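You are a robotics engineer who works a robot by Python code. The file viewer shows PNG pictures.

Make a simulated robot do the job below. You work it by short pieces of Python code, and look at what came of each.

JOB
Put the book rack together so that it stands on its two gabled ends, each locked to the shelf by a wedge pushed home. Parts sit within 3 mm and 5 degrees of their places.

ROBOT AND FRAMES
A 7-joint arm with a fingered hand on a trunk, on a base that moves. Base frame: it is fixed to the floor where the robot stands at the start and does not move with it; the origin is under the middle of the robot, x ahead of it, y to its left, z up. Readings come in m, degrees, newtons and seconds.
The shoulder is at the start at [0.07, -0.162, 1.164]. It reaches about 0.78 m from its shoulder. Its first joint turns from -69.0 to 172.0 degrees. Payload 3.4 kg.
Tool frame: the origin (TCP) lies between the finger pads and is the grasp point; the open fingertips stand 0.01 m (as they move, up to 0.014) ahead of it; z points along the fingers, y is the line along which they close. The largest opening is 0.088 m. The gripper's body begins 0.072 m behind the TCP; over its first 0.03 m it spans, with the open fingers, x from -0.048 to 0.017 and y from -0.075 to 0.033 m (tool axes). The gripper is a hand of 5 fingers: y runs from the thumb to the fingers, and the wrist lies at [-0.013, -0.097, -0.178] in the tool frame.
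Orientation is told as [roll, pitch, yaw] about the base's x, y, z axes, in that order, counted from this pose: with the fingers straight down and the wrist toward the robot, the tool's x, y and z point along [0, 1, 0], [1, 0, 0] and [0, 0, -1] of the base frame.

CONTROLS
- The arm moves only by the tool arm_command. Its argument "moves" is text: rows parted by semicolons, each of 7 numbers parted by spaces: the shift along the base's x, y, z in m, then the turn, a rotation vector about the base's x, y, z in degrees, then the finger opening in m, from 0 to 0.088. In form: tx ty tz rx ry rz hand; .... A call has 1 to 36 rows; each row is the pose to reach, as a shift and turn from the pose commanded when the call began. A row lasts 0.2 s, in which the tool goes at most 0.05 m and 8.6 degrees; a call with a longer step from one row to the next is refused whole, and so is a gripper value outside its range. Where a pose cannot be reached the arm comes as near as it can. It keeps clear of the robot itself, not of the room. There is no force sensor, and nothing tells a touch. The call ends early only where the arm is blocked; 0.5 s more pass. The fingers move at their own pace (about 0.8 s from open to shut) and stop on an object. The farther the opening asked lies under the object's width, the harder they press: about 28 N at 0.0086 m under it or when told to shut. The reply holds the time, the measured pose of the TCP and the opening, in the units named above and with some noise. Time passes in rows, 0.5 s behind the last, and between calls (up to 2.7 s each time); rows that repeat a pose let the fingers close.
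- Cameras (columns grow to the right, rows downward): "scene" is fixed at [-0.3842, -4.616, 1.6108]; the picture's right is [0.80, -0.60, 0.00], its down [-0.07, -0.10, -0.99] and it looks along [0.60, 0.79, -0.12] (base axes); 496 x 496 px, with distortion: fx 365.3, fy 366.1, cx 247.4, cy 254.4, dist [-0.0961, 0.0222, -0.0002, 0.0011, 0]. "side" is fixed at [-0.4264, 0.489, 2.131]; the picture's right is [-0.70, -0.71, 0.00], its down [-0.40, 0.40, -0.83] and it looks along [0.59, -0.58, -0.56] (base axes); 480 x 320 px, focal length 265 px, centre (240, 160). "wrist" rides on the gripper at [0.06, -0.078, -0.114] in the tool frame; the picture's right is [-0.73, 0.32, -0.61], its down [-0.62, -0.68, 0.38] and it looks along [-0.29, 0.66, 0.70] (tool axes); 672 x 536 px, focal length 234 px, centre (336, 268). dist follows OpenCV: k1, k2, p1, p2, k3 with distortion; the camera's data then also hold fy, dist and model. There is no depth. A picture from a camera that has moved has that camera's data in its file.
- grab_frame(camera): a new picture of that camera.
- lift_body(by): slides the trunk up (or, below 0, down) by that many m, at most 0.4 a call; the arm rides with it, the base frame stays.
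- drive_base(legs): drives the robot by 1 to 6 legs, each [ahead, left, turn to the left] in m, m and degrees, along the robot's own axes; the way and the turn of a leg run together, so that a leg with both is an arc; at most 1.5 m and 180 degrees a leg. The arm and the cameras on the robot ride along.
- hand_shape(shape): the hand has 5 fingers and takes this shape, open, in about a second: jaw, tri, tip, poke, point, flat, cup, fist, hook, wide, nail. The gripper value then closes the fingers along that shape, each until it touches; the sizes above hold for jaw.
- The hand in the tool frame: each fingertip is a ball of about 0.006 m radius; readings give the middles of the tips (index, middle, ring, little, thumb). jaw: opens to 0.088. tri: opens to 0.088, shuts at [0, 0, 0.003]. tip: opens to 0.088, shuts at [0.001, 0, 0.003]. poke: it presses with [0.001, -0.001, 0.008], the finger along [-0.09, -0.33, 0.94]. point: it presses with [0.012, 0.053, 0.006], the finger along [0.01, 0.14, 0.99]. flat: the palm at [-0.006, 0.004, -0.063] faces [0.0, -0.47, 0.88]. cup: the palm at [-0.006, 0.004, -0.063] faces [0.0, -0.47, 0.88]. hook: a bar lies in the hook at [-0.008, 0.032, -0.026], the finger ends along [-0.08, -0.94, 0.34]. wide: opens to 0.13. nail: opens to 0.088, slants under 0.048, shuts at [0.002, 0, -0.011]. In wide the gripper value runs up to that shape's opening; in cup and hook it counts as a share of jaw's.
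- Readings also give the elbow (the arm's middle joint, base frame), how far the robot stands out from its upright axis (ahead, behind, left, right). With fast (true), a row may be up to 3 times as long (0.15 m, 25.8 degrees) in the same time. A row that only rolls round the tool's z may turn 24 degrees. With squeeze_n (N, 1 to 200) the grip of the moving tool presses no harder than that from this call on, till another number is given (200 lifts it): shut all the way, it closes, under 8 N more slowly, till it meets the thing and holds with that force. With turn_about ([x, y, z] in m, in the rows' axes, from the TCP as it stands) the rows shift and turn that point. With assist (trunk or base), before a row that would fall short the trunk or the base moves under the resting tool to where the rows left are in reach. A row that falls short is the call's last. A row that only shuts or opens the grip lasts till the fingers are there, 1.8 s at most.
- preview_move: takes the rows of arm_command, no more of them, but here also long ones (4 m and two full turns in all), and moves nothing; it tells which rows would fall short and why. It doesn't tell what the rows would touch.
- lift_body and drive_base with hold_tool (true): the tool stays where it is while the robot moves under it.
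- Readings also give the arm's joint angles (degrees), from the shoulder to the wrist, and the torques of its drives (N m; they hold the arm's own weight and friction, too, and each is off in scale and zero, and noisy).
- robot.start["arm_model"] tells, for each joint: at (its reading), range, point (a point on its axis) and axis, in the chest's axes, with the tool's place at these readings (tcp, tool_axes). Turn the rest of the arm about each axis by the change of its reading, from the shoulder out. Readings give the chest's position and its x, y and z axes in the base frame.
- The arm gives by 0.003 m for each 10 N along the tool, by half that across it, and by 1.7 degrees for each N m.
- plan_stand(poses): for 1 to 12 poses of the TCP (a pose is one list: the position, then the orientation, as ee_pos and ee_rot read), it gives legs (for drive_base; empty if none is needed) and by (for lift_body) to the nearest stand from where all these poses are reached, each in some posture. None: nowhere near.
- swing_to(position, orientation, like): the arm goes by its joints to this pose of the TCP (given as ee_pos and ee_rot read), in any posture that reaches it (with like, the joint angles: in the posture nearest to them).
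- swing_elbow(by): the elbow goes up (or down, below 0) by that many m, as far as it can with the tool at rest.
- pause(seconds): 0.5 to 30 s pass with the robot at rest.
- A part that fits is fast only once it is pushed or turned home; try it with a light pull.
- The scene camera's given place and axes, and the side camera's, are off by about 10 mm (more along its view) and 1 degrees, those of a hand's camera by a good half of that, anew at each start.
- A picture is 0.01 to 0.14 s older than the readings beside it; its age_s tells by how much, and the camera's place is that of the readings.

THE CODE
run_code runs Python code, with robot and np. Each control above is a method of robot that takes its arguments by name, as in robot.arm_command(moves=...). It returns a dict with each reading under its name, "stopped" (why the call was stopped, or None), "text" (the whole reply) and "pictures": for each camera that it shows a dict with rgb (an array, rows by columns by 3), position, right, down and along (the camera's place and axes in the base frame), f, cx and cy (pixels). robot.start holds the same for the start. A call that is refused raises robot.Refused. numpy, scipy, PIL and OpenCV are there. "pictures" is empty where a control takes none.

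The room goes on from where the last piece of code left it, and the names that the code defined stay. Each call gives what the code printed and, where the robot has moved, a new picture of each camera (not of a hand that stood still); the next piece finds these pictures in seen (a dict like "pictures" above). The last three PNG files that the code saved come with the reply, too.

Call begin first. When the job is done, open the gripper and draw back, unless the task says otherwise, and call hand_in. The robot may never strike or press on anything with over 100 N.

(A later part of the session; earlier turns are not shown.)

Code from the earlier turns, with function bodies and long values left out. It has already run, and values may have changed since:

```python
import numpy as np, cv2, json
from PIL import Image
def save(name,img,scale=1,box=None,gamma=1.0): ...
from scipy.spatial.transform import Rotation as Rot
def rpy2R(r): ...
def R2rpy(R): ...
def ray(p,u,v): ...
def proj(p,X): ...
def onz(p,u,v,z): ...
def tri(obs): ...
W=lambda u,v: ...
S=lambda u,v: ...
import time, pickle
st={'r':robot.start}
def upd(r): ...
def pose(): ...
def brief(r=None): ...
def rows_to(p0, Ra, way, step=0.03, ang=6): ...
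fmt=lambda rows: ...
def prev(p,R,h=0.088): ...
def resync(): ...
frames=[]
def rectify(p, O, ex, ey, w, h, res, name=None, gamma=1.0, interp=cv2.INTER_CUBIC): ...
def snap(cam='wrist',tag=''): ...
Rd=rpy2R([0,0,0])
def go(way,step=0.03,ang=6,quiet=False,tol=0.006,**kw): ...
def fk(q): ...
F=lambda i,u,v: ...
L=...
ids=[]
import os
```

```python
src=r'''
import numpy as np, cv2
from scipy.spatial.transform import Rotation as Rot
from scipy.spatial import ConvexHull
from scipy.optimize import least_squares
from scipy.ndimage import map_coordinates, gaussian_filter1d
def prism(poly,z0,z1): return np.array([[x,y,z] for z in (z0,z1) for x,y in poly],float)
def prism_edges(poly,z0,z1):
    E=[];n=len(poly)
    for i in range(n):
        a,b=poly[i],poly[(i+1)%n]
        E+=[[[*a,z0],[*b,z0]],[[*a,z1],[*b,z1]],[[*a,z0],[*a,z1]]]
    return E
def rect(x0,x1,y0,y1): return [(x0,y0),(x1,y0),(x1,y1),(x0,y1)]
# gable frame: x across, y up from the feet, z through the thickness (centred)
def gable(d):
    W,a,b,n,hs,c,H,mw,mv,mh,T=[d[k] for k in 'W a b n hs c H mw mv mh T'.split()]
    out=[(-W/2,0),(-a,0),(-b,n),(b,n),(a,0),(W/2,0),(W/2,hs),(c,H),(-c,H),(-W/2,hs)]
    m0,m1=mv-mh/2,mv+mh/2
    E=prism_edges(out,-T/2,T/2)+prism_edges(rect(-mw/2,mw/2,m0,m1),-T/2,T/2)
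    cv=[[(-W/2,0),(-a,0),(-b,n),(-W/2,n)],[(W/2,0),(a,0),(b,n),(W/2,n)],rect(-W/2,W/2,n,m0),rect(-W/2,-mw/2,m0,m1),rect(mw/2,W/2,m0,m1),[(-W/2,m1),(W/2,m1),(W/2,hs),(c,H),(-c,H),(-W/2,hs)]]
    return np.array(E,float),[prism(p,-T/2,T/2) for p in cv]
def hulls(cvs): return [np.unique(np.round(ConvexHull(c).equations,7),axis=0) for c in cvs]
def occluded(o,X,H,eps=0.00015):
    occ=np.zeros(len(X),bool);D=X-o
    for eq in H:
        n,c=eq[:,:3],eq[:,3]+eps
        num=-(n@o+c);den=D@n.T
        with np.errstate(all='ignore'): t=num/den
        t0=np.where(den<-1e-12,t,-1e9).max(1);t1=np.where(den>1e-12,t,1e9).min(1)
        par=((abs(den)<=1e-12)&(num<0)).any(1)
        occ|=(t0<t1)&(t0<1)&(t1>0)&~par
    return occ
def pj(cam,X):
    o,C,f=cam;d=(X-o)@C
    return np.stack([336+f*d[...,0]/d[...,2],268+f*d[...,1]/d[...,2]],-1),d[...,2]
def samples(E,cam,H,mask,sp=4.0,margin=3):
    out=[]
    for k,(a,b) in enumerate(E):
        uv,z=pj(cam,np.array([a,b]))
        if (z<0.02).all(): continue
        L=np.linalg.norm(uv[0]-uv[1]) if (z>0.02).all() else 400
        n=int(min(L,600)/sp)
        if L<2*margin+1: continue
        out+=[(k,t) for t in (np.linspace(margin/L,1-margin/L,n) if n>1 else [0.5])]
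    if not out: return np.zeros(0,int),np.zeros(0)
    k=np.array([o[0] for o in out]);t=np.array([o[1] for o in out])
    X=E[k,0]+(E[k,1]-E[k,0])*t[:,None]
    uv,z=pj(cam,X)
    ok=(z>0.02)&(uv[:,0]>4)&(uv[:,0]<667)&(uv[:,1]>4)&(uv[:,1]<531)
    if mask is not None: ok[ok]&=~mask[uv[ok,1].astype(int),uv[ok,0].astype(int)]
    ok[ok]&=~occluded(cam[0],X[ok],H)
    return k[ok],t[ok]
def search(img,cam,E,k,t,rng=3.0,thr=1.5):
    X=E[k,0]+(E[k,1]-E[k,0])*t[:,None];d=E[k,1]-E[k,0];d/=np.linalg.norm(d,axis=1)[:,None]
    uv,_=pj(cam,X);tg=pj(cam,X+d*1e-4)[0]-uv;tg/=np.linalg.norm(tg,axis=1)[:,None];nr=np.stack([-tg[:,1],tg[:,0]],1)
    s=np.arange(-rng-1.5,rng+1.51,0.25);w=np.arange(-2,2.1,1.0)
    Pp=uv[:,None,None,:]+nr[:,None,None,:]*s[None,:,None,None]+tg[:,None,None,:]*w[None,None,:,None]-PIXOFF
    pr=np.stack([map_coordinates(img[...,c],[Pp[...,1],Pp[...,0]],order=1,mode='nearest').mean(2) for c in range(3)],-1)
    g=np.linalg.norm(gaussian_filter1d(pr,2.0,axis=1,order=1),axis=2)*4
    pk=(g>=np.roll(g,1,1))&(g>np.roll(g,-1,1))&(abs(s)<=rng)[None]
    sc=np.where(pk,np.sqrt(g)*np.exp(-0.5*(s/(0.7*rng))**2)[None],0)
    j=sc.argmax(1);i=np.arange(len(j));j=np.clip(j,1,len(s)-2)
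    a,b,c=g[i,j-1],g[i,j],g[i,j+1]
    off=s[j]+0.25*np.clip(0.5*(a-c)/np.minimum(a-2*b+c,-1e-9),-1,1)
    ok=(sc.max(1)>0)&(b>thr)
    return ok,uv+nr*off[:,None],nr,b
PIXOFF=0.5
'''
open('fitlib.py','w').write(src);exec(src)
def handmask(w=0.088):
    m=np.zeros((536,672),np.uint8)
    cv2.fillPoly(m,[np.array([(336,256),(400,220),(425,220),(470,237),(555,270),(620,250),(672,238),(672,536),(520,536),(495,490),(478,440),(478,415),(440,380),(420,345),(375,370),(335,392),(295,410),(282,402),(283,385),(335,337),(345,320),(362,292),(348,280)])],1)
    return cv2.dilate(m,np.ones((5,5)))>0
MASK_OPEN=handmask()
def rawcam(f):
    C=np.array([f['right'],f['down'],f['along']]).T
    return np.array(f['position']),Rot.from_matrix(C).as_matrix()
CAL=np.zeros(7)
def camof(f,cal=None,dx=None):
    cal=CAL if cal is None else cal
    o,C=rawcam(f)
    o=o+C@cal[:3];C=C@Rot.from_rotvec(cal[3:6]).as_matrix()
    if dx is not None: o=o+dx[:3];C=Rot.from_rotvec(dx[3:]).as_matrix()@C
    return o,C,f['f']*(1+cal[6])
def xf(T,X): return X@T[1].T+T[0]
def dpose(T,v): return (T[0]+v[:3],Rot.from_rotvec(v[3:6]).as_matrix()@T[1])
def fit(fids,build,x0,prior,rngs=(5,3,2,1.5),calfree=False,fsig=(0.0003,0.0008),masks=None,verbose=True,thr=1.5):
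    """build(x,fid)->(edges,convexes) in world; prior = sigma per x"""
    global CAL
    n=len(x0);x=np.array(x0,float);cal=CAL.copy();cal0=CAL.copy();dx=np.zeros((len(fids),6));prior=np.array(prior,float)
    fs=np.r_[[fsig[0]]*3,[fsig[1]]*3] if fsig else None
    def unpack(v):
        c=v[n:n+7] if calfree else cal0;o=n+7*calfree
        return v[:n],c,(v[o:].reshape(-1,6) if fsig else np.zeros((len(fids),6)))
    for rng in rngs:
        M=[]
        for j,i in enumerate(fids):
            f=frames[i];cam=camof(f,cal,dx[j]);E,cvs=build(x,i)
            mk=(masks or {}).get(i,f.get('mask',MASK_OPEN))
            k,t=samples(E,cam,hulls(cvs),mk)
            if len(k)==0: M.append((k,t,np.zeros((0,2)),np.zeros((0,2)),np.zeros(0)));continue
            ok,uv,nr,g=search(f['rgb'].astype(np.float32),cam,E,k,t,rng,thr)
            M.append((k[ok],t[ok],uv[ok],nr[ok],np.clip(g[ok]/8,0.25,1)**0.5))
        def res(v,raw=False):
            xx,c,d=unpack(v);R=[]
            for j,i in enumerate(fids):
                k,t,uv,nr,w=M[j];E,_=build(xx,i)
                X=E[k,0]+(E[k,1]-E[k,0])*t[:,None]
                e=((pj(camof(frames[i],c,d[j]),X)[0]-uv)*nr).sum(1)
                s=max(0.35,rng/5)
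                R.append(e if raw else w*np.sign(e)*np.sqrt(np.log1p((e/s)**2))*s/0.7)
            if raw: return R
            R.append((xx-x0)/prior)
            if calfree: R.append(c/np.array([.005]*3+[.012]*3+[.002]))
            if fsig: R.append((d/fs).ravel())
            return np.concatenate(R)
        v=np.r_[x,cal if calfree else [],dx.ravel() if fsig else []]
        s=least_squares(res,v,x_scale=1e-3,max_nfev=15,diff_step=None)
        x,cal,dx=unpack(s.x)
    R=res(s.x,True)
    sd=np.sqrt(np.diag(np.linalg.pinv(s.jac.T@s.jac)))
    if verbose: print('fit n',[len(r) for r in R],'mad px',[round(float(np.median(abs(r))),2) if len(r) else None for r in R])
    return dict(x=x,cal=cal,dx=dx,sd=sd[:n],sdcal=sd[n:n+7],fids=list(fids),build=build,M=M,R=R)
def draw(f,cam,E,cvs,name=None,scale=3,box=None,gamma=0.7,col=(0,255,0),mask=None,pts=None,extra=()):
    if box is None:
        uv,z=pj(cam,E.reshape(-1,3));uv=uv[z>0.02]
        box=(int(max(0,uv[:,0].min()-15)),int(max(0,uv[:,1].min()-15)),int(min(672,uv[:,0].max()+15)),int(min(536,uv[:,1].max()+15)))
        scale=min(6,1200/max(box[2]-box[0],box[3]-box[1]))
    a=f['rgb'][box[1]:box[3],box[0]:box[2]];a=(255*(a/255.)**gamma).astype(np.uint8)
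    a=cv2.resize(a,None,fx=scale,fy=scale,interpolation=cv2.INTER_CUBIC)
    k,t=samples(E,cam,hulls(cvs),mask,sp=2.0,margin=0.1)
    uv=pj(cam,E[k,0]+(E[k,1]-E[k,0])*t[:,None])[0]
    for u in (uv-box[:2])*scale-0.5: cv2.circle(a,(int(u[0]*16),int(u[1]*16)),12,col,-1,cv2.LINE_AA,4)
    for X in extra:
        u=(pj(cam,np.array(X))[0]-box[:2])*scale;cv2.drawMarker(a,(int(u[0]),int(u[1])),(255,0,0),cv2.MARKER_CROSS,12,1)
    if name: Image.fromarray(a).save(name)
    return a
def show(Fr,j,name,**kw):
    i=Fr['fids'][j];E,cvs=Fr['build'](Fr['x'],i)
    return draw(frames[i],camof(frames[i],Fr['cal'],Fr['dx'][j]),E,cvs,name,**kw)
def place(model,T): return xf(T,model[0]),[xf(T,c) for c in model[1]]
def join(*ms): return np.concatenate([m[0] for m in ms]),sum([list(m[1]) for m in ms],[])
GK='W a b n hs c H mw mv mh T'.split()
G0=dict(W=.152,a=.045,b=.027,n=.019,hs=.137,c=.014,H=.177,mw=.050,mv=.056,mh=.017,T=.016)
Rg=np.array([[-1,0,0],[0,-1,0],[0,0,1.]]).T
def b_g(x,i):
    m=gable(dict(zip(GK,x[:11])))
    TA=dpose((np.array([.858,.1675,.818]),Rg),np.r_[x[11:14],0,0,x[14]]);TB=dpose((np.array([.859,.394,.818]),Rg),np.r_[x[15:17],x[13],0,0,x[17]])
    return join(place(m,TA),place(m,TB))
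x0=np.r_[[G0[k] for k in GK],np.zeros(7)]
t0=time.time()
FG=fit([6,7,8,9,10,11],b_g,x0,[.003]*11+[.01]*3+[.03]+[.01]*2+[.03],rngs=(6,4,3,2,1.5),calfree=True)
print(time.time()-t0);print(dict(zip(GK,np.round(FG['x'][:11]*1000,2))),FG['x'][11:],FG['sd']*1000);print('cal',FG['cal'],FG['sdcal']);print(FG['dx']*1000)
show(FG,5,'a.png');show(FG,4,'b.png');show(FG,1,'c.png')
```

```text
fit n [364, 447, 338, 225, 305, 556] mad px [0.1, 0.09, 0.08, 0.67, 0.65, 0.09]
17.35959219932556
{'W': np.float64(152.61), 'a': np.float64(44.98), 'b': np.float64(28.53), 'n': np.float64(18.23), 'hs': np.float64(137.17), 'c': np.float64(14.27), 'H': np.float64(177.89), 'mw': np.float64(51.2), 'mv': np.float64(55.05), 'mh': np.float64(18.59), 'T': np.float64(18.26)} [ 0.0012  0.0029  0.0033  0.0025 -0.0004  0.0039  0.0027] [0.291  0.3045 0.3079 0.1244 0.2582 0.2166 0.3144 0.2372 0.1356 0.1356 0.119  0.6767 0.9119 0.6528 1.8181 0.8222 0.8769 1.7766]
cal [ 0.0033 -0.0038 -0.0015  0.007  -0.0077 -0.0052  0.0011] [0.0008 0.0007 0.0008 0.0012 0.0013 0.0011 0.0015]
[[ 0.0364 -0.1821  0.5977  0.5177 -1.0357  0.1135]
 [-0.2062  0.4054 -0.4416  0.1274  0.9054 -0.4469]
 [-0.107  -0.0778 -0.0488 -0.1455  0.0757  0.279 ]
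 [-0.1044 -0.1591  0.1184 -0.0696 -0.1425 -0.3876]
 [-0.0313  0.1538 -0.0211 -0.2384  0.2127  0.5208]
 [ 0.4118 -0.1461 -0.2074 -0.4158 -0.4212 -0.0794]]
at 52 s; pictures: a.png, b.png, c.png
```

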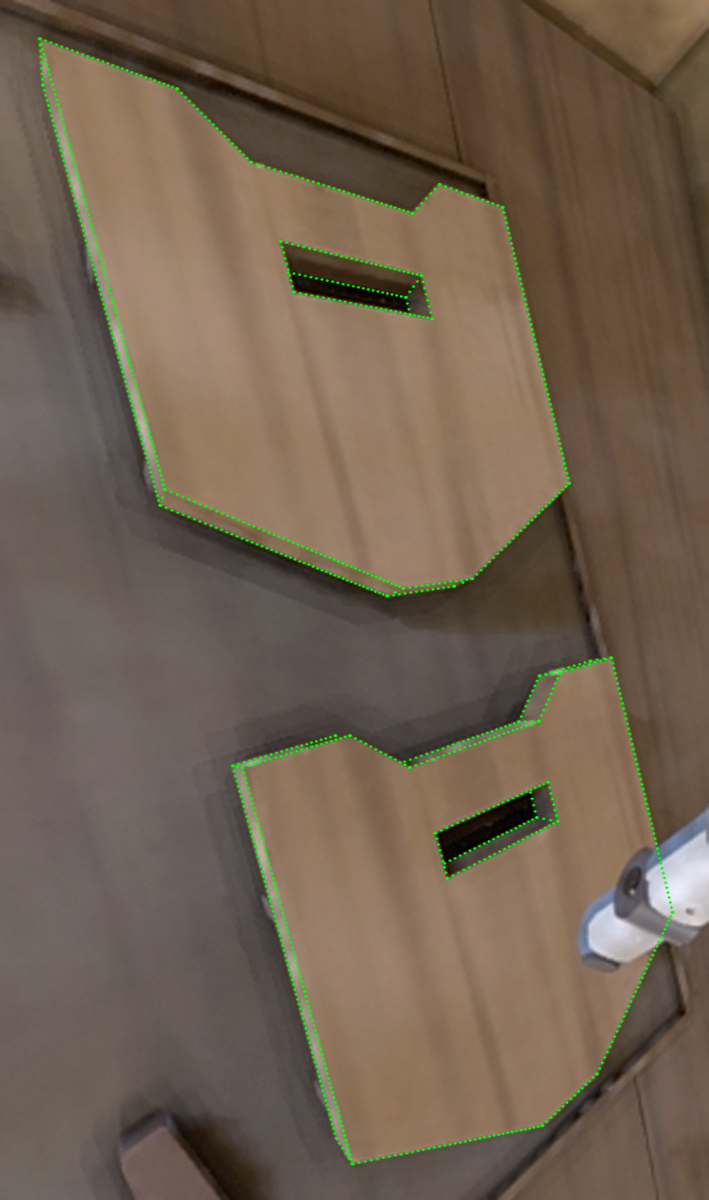

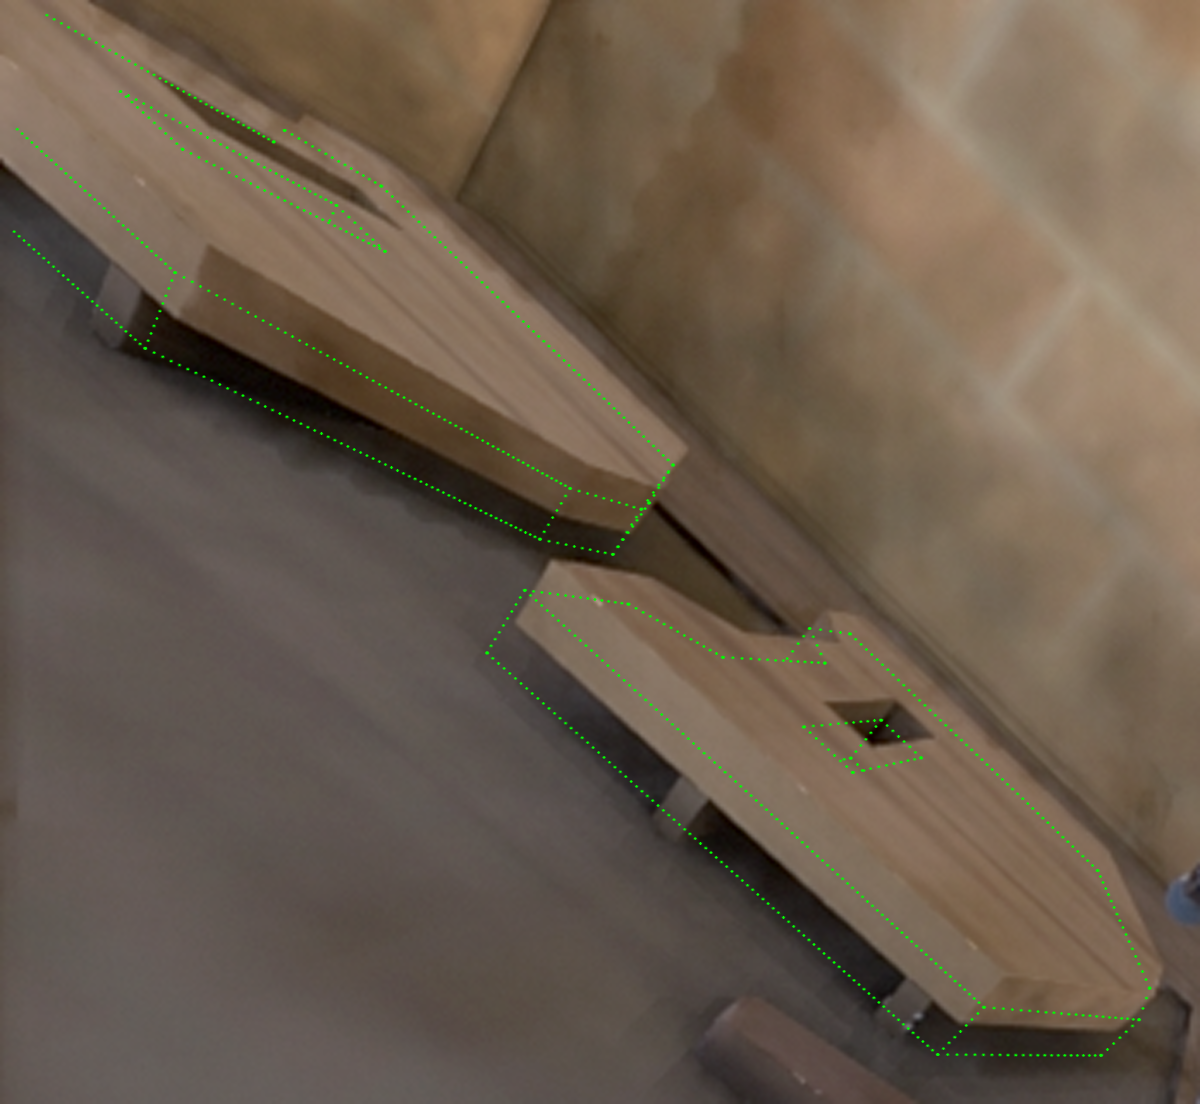

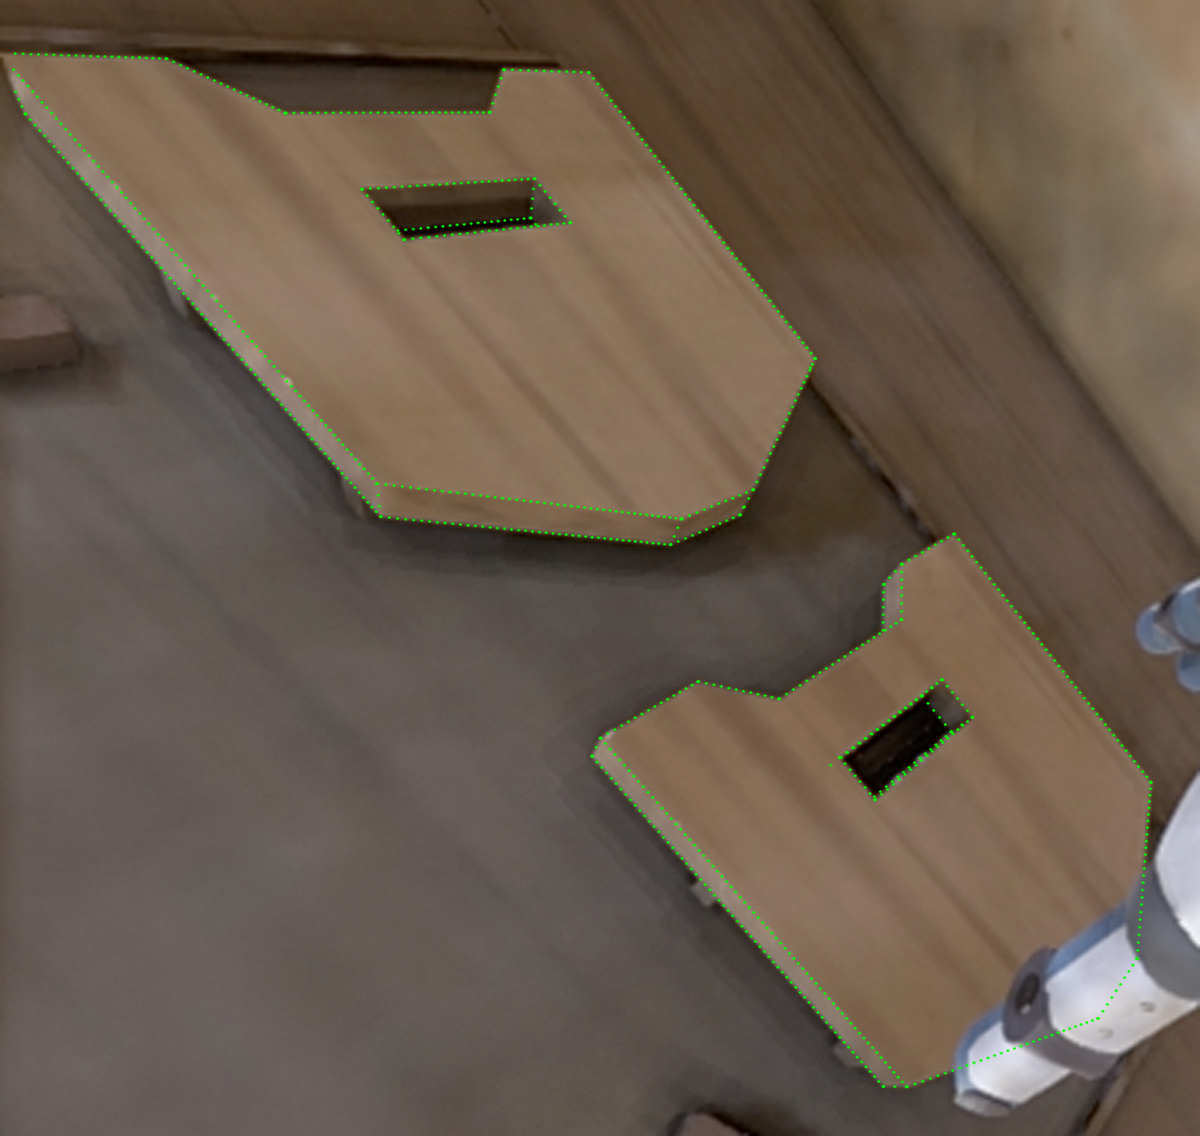

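```python
def gv(x,which,name,top=True):
    d=dict(zip(GK,x[:11]));W,a,b,n,hs,c,H,mw,mv,mh,T=[d[k] for k in GK]
    V=dict(fno=(W/2,0),fni=(a,0),nn=(b,n),nf=(-b,n),ffi=(-a,0),ffo=(-W/2,0),shf=(-W/2,hs),shn=(W/2,hs),tn=(c,H),tf=(-c,H),m1=(mw/2,mv-mh/2),m2=(-mw/2,mv-mh/2),m3=(-mw/2,mv+mh/2),m4=(mw/2,mv+mh/2))
    TA=dpose((np.array([.858,.1675,.818]),Rg),np.r_[x[11:14],0,0,x[14]]);TB=dpose((np.array([.859,.394,.818]),Rg),np.r_[x[15:17],x[13],0,0,x[17]])
    return xf(TA if which=='A' else TB,np.array([*V[name],T/2 if top else -T/2]))
obs=[(10,'A','fno',1,321,326),(10,'A','fno',0,300,361),(10,'A','shn',1,583,566),(10,'A','shn',0,558,595),(10,'A','m1',1,481,408),(10,'A','m3',1,543,428),(10,'B','shn',1,123,143),(10,'B','shn',0,102,185),(10,'B','shf',1,400,261),(10,'B','tn',0,366,310),
(9,'B','fno',1,297,250),(9,'B','fno',0,279,283),(9,'B','shn',1,498,466),(9,'B','shn',0,475,494),(9,'B','tn',0,594,537),(9,'B','m1',1,445,347),(9,'B','m3',1,515,382),(9,'A','fno',0,613,642),(9,'A','shn',0,833,881)]
O=[(i,w,n,t,np.array([u,v])/2) for i,w,n,t,u,v in obs]
for j,i in enumerate(FG['fids']):
    if i in(9,10):continue
    for w in 'AB':
        for n in 'fno ffo shf shn tn m1 m3'.split():
            uv=pj(camof(frames[i],FG['cal'],FG['dx'][j]),gv(FG['x'],w,n))[0]
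            if 0<uv[0]<672 and 0<uv[1]<536: O.append((i,w,n,1,uv))
fl=FG['fids']
def rr(v):
    x,c,d=v[:18],v[18:25],v[25:].reshape(-1,6)
    return np.concatenate([(pj(camof(frames[i],c,d[fl.index(i)]),gv(x,w,n,t))[0]-uv)/0.4 for i,w,n,t,uv in O]+[(x-FG['x'])/.01,c/np.array([.006]*3+[.012]*3+[.002]),(d/np.array([.0005]*3+[.001]*3)).ravel()])
s=least_squares(rr,np.r_[FG['x'],FG['cal'],np.zeros(36)],x_scale=1e-3)
print(s.x[:18]*1000,s.x[18:25]*1000);print(s.x[25:].reshape(-1,6)*1000);print(np.round(s.fun[:38]*.4,1),np.std(s.fun[38:2*len(O)])*.4)
CAL=s.x[18:25].copy()
FG=fit(fl,b_g,s.x[:18],[.003]*11+[.01]*3+[.03]+[.01]*2+[.03],rngs=(4,3,2,1.5),calfree=True,fsig=(.0005,.001))
print(dict(zip(GK,np.round(FG['x'][:11]*1000,2).tolist())),FG['x'][11:],FG['sd']*1000);print('cal',FG['cal'],FG['sdcal']);print(FG['dx']*1000)
show(FG,4,'b.png');show(FG,3,'c.png')
```

```text
[149.4082  44.9811  28.5313  18.2257 134.1859  11.6903 176.4042  49.8606  53.9089  17.8374  16.8707 -10.1236   3.6175  14.8052  -1.3426 -11.5841   0.2094
   0.995 ] [  3.84    -4.5832  -9.5161   2.4779 -15.8491  -6.2066  -6.4524]
[[ 0.5086 -0.5428  0.381  -0.3376 -1.0801 -0.6743]
 [-0.1437  0.217  -0.475  -0.1456  0.2834 -1.0627]
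 [ 0.5358 -0.3047  0.0124 -0.3732 -0.6266 -0.493 ]
 [ 0.025   0.6059  0.4982  0.1604 -0.1383 -0.6684]
 [-0.7427  0.4535 -0.5666 -0.065   1.8032  3.081 ]
 [-0.1266 -0.4215  0.1211 -0.13   -0.4496  0.5436]]
[  1.1   0.3   1.3   0.1   0.8   1.1   0.6  -0.4   0.2   0.7   2.1   0.6   0.5   0.2   3.    0.1   2.3   0.2 -14.1  -3.   -0.1   0.3   0.5  -0.6  -0.6  -0.4
  -0.2  -0.7   1.4   1.   -1.1  -0.    0.8   1.2  -0.5  -0.6   0.1   0. ] 0.7421644908862822
fit n [364, 448, 339, 300, 429, 556] mad px [0.09, 0.09, 0.09, 0.13, 0.12, 0.08]
{'W': 149.68, 'a': 44.13, 'b': 27.97, 'n': 17.92, 'hs': 134.65, 'c': 13.99, 'H': 174.54, 'mw': 50.23, 'mv': 54.05, 'mh': 18.21, 'T': 17.89} [-0.0096  0.003   0.0137  0.0028 -0.0112 -0.0003  0.0029] [0.371  0.293  0.2948 0.1195 0.3248 0.1929 0.4106 0.241  0.1548 0.1286 0.0778 0.9115 1.1905 0.8398 1.8747 1.0539 1.1468 1.8124]
cal [ 0.0023 -0.0027 -0.0112  0.0069 -0.0088 -0.0054  0.0016] [0.001  0.0009 0.001  0.0013 0.0013 0.0011 0.0015]
[[ 0.3936 -0.3473  0.7841  0.1175 -1.0922  0.3027]
 [-0.1923  0.6835 -0.6712 -0.0293  0.5305 -0.7955]
 [ 0.1942 -0.3741 -0.1063 -0.2583 -0.3753  0.1057]
 [ 0.3334  0.2373  0.3288 -0.2358  0.0087  0.4288]
 [-0.6516 -0.041  -0.3984  0.2735  0.5073  0.2723]
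 [-0.0807 -0.1557  0.0661 -0.3381  0.0265 -0.0973]]
at 52 s; pictures: b.png, c.png
```

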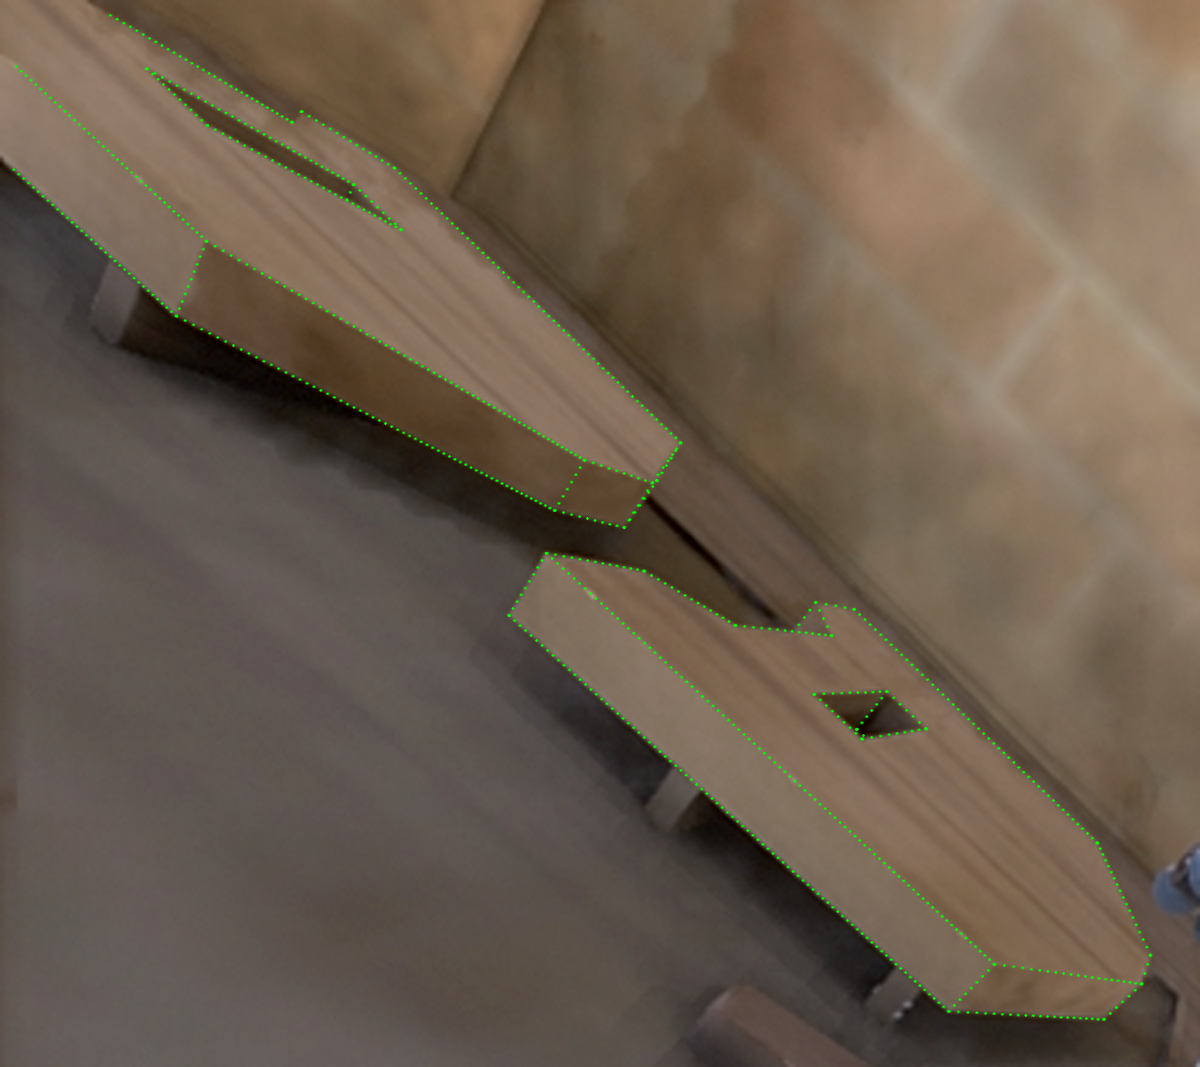

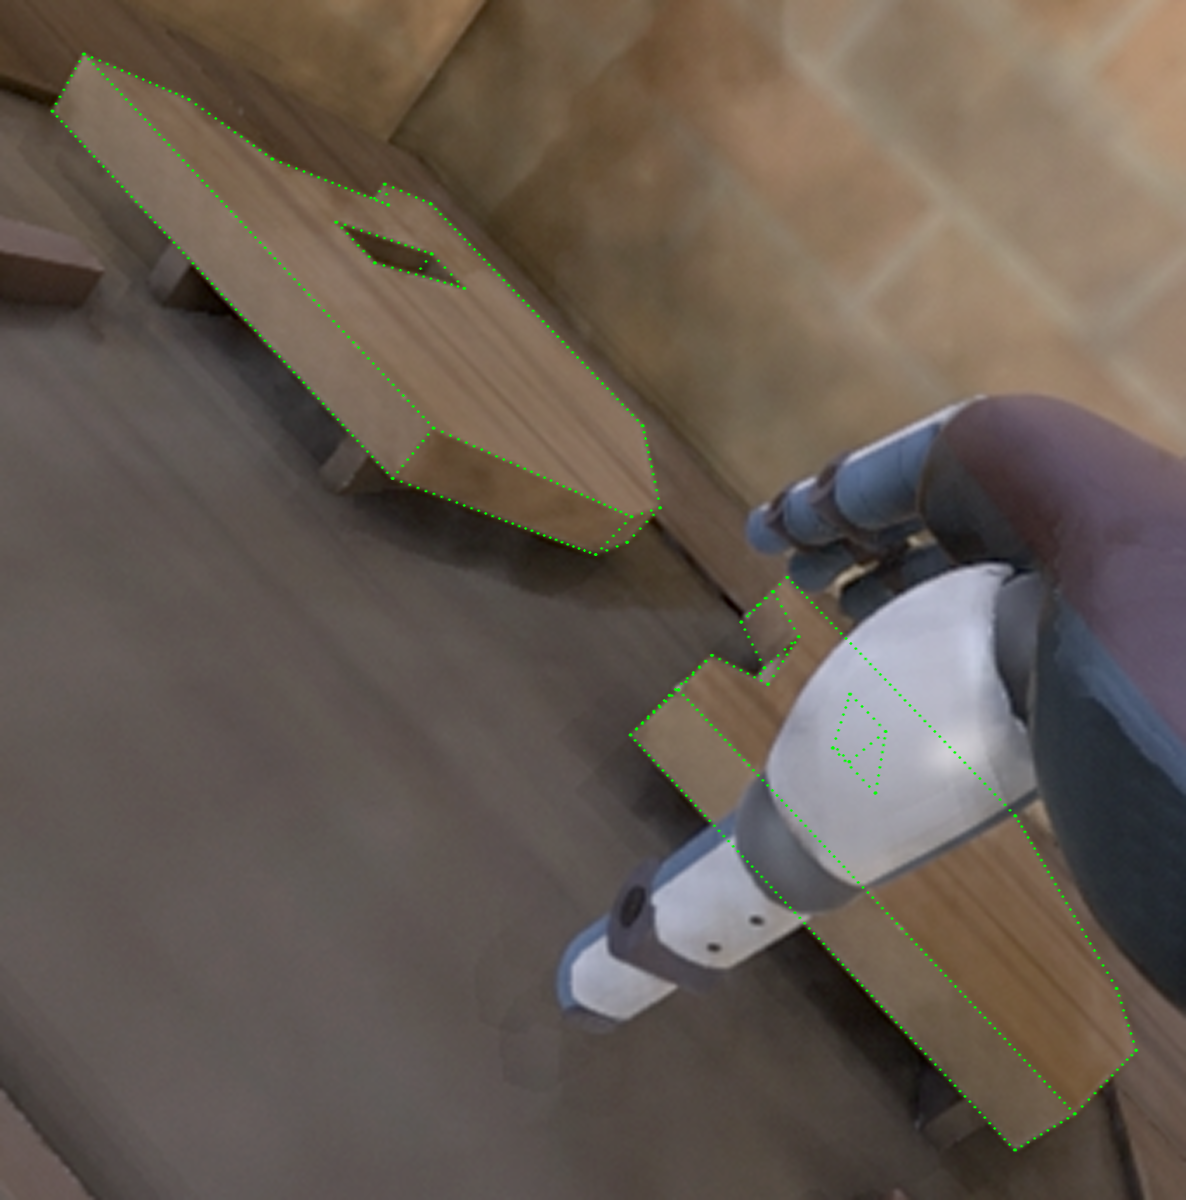

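```python
CAL=FG['cal'].copy()
def cc(f):
    if isinstance(f,int): f=frames[f]
    o,C,ff=camof(f);return dict(position=o,right=C[:,0],down=C[:,1],along=C[:,2],f=ff,cx=336,cy=268,rgb=f['rgb'])
F=lambda i,u,v:(cc(i),u/2,v/2)
# nominal camera in tool frame
ol=[];Cl=[]
for f in frames[3:]:
    R=rpy2R(f['rot']);o,C=rawcam(f);ol.append(R.T@(o-f['ee']));Cl.append(R.T@C)
OC=np.mean(ol,0);CC=Rot.from_matrix(np.array(Cl)).mean().as_matrix();print(OC,CC)
def toolcam():
    return OC+CC@CAL[:3],CC@Rot.from_rotvec(CAL[3:6]).as_matrix(),frames[3]['f']*(1+CAL[6])
def tips_overlay(f,tips,name,box=(260,200,440,430),sc=5):
    a=cv2.resize(f['rgb'][box[1]:box[3],box[0]:box[2]],None,fx=sc,fy=sc,interpolation=cv2.INTER_CUBIC)
    uv,z=pj(toolcam(),np.array(tips))
    for u,zz in zip(uv,z): cv2.circle(a,tuple(((u-box[:2])*sc).astype(int).tolist()),int(0.006/zz*234.5*sc),(0,255,0),1)
    Image.fromarray(a).save(name)
tips_overlay(frames[9],st['r']['fingertips'],'a.png')
L=[('w2 big a',[F(8,178,580),F(9,12,276)]),('w2 big b',[F(8,190,628),F(9,17,320)]),('w2 small a',[F(8,374,553),F(9,295,356),F(11,88,222)]),('w2 small b',[F(8,382,569),F(9,307,374),F(11,94,247)]),('w2 small b bot',[F(9,295,394),F(11,95,263)]),
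('w1 big a',[F(6,467,641),F(7,540,887)]),('w1 big b',[F(6,446,673),F(7,515,933)]),('w1 small a',[F(6,325,585),F(7,414,811),F(11,240,926),F(10,440,578)]),
('tray nr top out',[F(6,393,897),F(4,133,372),F(5,371,537)]),('tray fr top',[F(6,640,490),F(4,460,233),F(5,578,346)]),('tray fl top',[F(8,578,396),F(11,496,178)]),('seam',[F(6,485,762),F(7,531,1045),F(10,653,900)]),('seam2',[F(6,625,531),F(11,616,902),F(7,722,748)]),('seam3',[F(8,204,210),F(7,192,21)]),
('batA1 bot',[F(6,303,490),F(10,396,491)]),('batA2 bot',[F(6,418,568),F(10,524,604),F(9,789,880)]),('batB2 bot',[F(9,447,503),F(10,69,204)]),('corner',[F(7,424,76),F(8,638,288),F(9,474,298),F(10,266,116),F(11,631,106)])]
for n,o in L:
    X,e=tri(o);print(n,X,np.round(np.ravel(e),1))
rectify(cc(8),[0.82,0.40,0.818],[0,-1,0],[-1,0,0],0.14,0.16,0.00015,'b.png',0.6)
rectify(cc(6),[0.79,0.09,0.818],[0,-1,0],[-1,0,0],0.13,0.1,0.00015,'c.png',0.6);
```

```text
[ 0.0595 -0.0776 -0.1138] [[-0.7265 -0.6234 -0.2892]
 [ 0.3228 -0.681   0.6573]
 [-0.6067  0.3841  0.696 ]]
w2 big a [0.6793 0.353  0.8187] [ 3.5  0.6 -6.6 -3.5]
w2 big b [0.6751 0.333  0.8176] [-0.5 -0.1  0.9  0.4]
w2 small a [0.75   0.3431 0.8181] [ 0.6  0.2 -0.6 -0.2 -0.4 -0.3]
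w2 small b [0.7501 0.3342 0.8169] [-0.1  0.  -0.1 -0.2  0.4  0.3]
w2 small b bot [0.7493 0.3334 0.8068] [-0.2 -0.2  0.3  0.3]
w1 big a [ 0.7521 -0.0014  0.8198] [ 0.7 -0.4 -0.8  0.4]
w1 big b [ 0.7319 -0.0025  0.8235] [ 1.1 -0.7 -1.3  0.7]
w1 small a [0.7375 0.0711 0.8172] [-0.  -1.3  1.1 -0.9  0.2  3.7 -4.2  0.7]
tray nr top out [ 0.6456 -0.0452  0.8062] [ 1.  -0.7 -0.3 -0.3 -0.5  0.4]
tray fr top [ 0.9426 -0.0421  0.8074] [ 0.3 -0.2 -0.1  0.1 -0.2 -0. ]
tray fl top [0.9387 0.4316 0.8124] [-0.3  0.4  0.4 -0.4]
seam [ 0.7099 -0.0515  0.803 ] [ 1.7 -0.  -1.6  1.3 -1.1 -1.7]
seam2 [ 0.8948 -0.0519  0.8122] [ 2.7  0.3 -0.5  4.5 -3.8 -4.1]
seam3 [0.6902 0.1699 1.1127] [ -857.8 -1048.4   462.6   585.2]
batA1 bot [0.7721 0.1127 0.8105] [ 0.8  0.4 -0.8 -0.7]
batA2 bot [0.7746 0.0444 0.8077] [ 0.7  0.  -1.9  0.2  1.1 -0.4]
batB2 bot [0.7727 0.2657 0.8091] [-0.3  0.2  0.4 -0.2]
corner [1.1199 0.5749 0.7994] [-1.4  0.2  1.8  0.2  0.1  0.9 -1.4 -0.7  0.4 -1.2]
at 52 s; pictures: a.png, b.png, c.png
```

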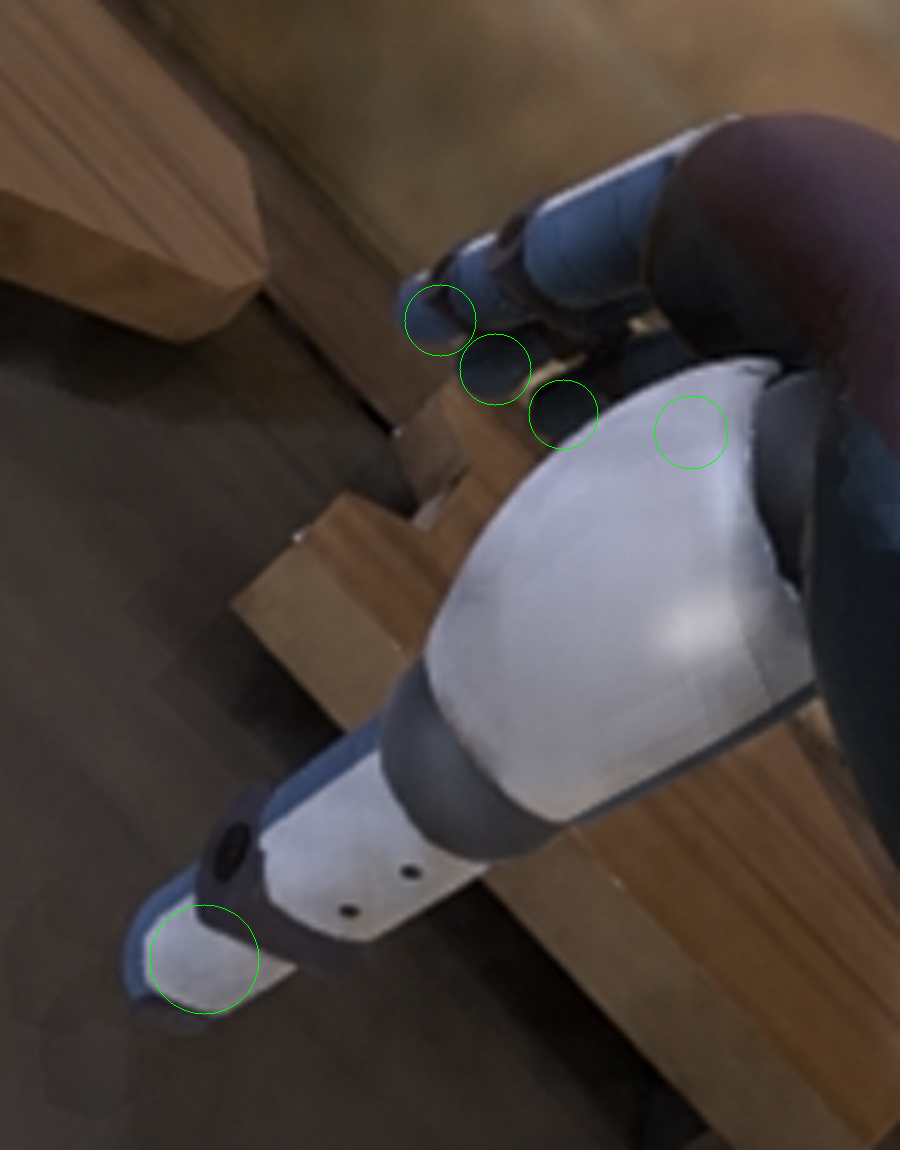

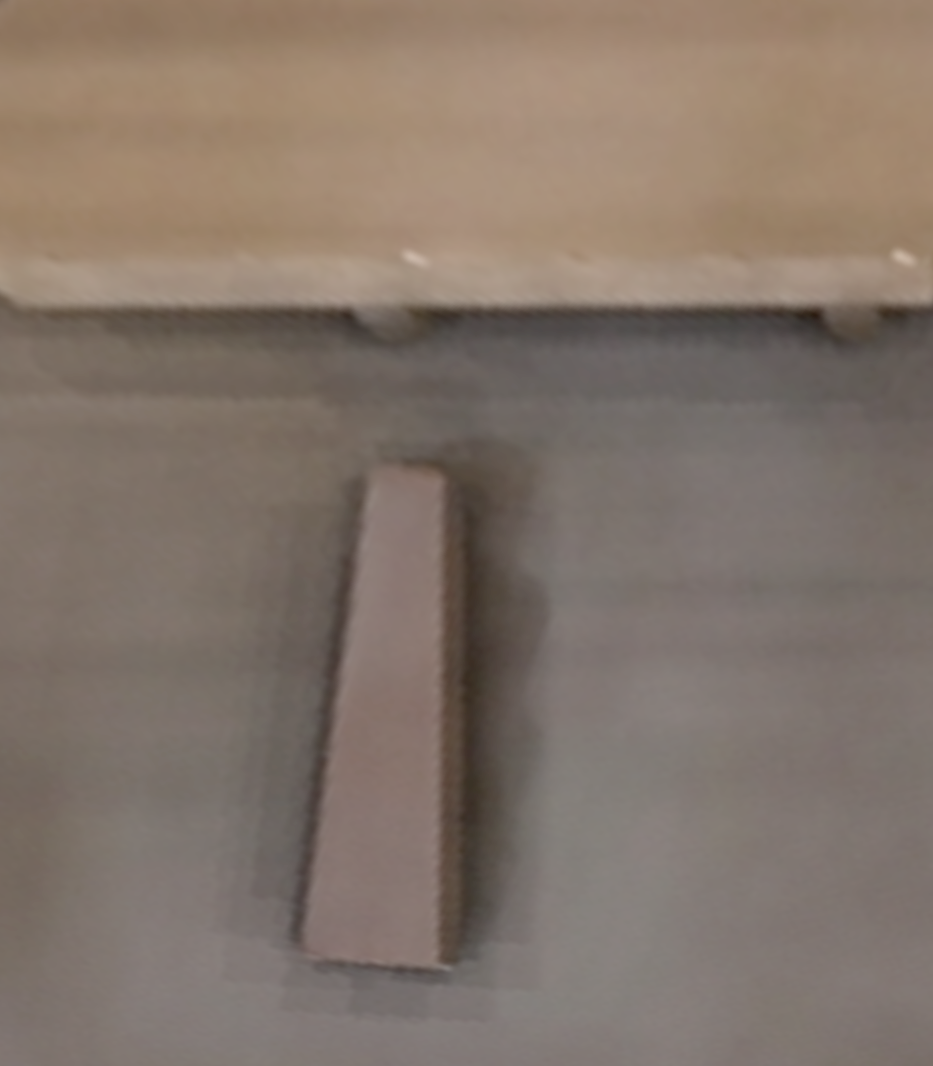

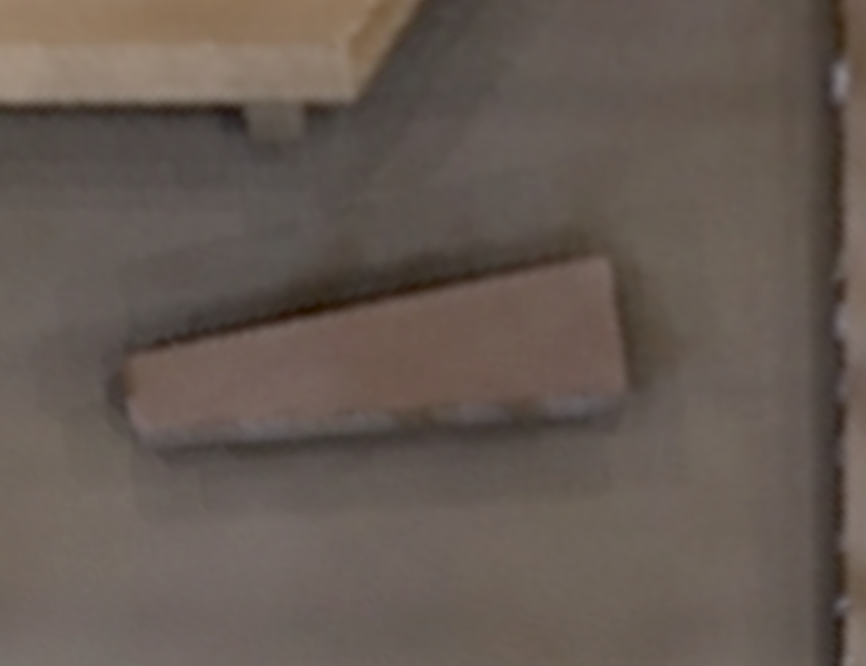

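```python
resync()
ids=[]
go([((0.78,0.2,0.95),rpy2R([0,0,20]),0.088)])
for pp,ro in [((0.775,0.29,0.875),[0,0,20]),((0.75,0.24,0.875),[0,5,10]),((0.80,0.02,0.875),[0,0,0]),((0.77,-0.04,0.86),[0,5,-20])]:
    r=go([(pp,rpy2R(ro),0.088)]);p=snap();ids.append(p['i'])
    if r['bad']:break
print(ids)
def crop(i,X,r=60,sc=5,gamma=0.55):
    uv=pj(camof(frames[i]),np.array(X))[0];u,v=np.clip(uv,[r,r],[672-r,536-r]).astype(int)
    a=frames[i]['rgb'][v-r:v+r,u-r:u+r];a=(255*(a/255.)**gamma).astype(np.uint8)
    return cv2.resize(a,None,fx=sc,fy=sc,interpolation=cv2.INTER_CUBIC)
Image.fromarray(np.hstack([crop(i,[.712,.34,.815],100,3) for i in ids[:2]])).save('a.png')
Image.fromarray(np.hstack([crop(i,[.738,.035,.815],100,3) for i in ids[2:]])).save('b.png')
```

```text
pos [0.7781, 0.1989, 0.9497] rot [-0.2, -0.4, 19.7] w 0.0875 err mm [-1.9 -1.1 -0.3] deg [-0.1 -0.4 -0.3] q [89.2, 28.0, -110.2, 86.1, -122.8, 43.8, -122.4] tau [13.5, 0.23, 5.31, -0.66, -0.13, -0.37, 0.01]
pos [0.772, 0.2901, 0.8738] rot [-0.2, -0.2, 19.8] w 0.0875 err mm [-3.   0.1 -1.2] deg [-0.1 -0.3 -0.2] q [78.5, 11.7, -109.9, 71.7, -131.7, 43.2, -114.3] tau [14.33, 0.03, 4.67, 0.32, -0.22, -0.18, -0.01]
pos [0.7488, 0.2402, 0.8737] rot [-0.1, 4.8, 10.2] w 0.0875 err mm [-1.2  0.2 -1.3] deg [-0.1 -0.2  0.2] q [79.8, 19.1, -109.7, 81.4, -130.9, 51.6, -106.6] tau [14.01, -0.25, 4.66, 0.03, -0.19, -0.1, 0.0]
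pos [0.7988, 0.0199, 0.874] rot [-0.3, -0.1, 0.0] w 0.0875 err mm [-1.2 -0.1 -1. ] deg [-0.3 -0.1 -0. ] q [80.8, 40.6, -112.8, 74.1, -126.9, 34.7, -118.7] tau [12.58, 1.37, 4.78, -0.14, -0.23, -0.18, 0.06]
pos [0.7707, -0.0381, 0.8595] rot [-0.2, 4.9, -19.8] w 0.0875 err mm [ 0.7  1.9 -0.5] deg [-0.2 -0.   0.2] q [79.0, 45.3, -111.3, 75.4, -126.8, 44.8, -105.8] tau [12.0, 1.92, 4.22, -0.45, -0.33, -0.2, 0.0]
[12, 13, 14, 15]
at 58 s; pictures: scene, wrist, side, a.png, b.png
```

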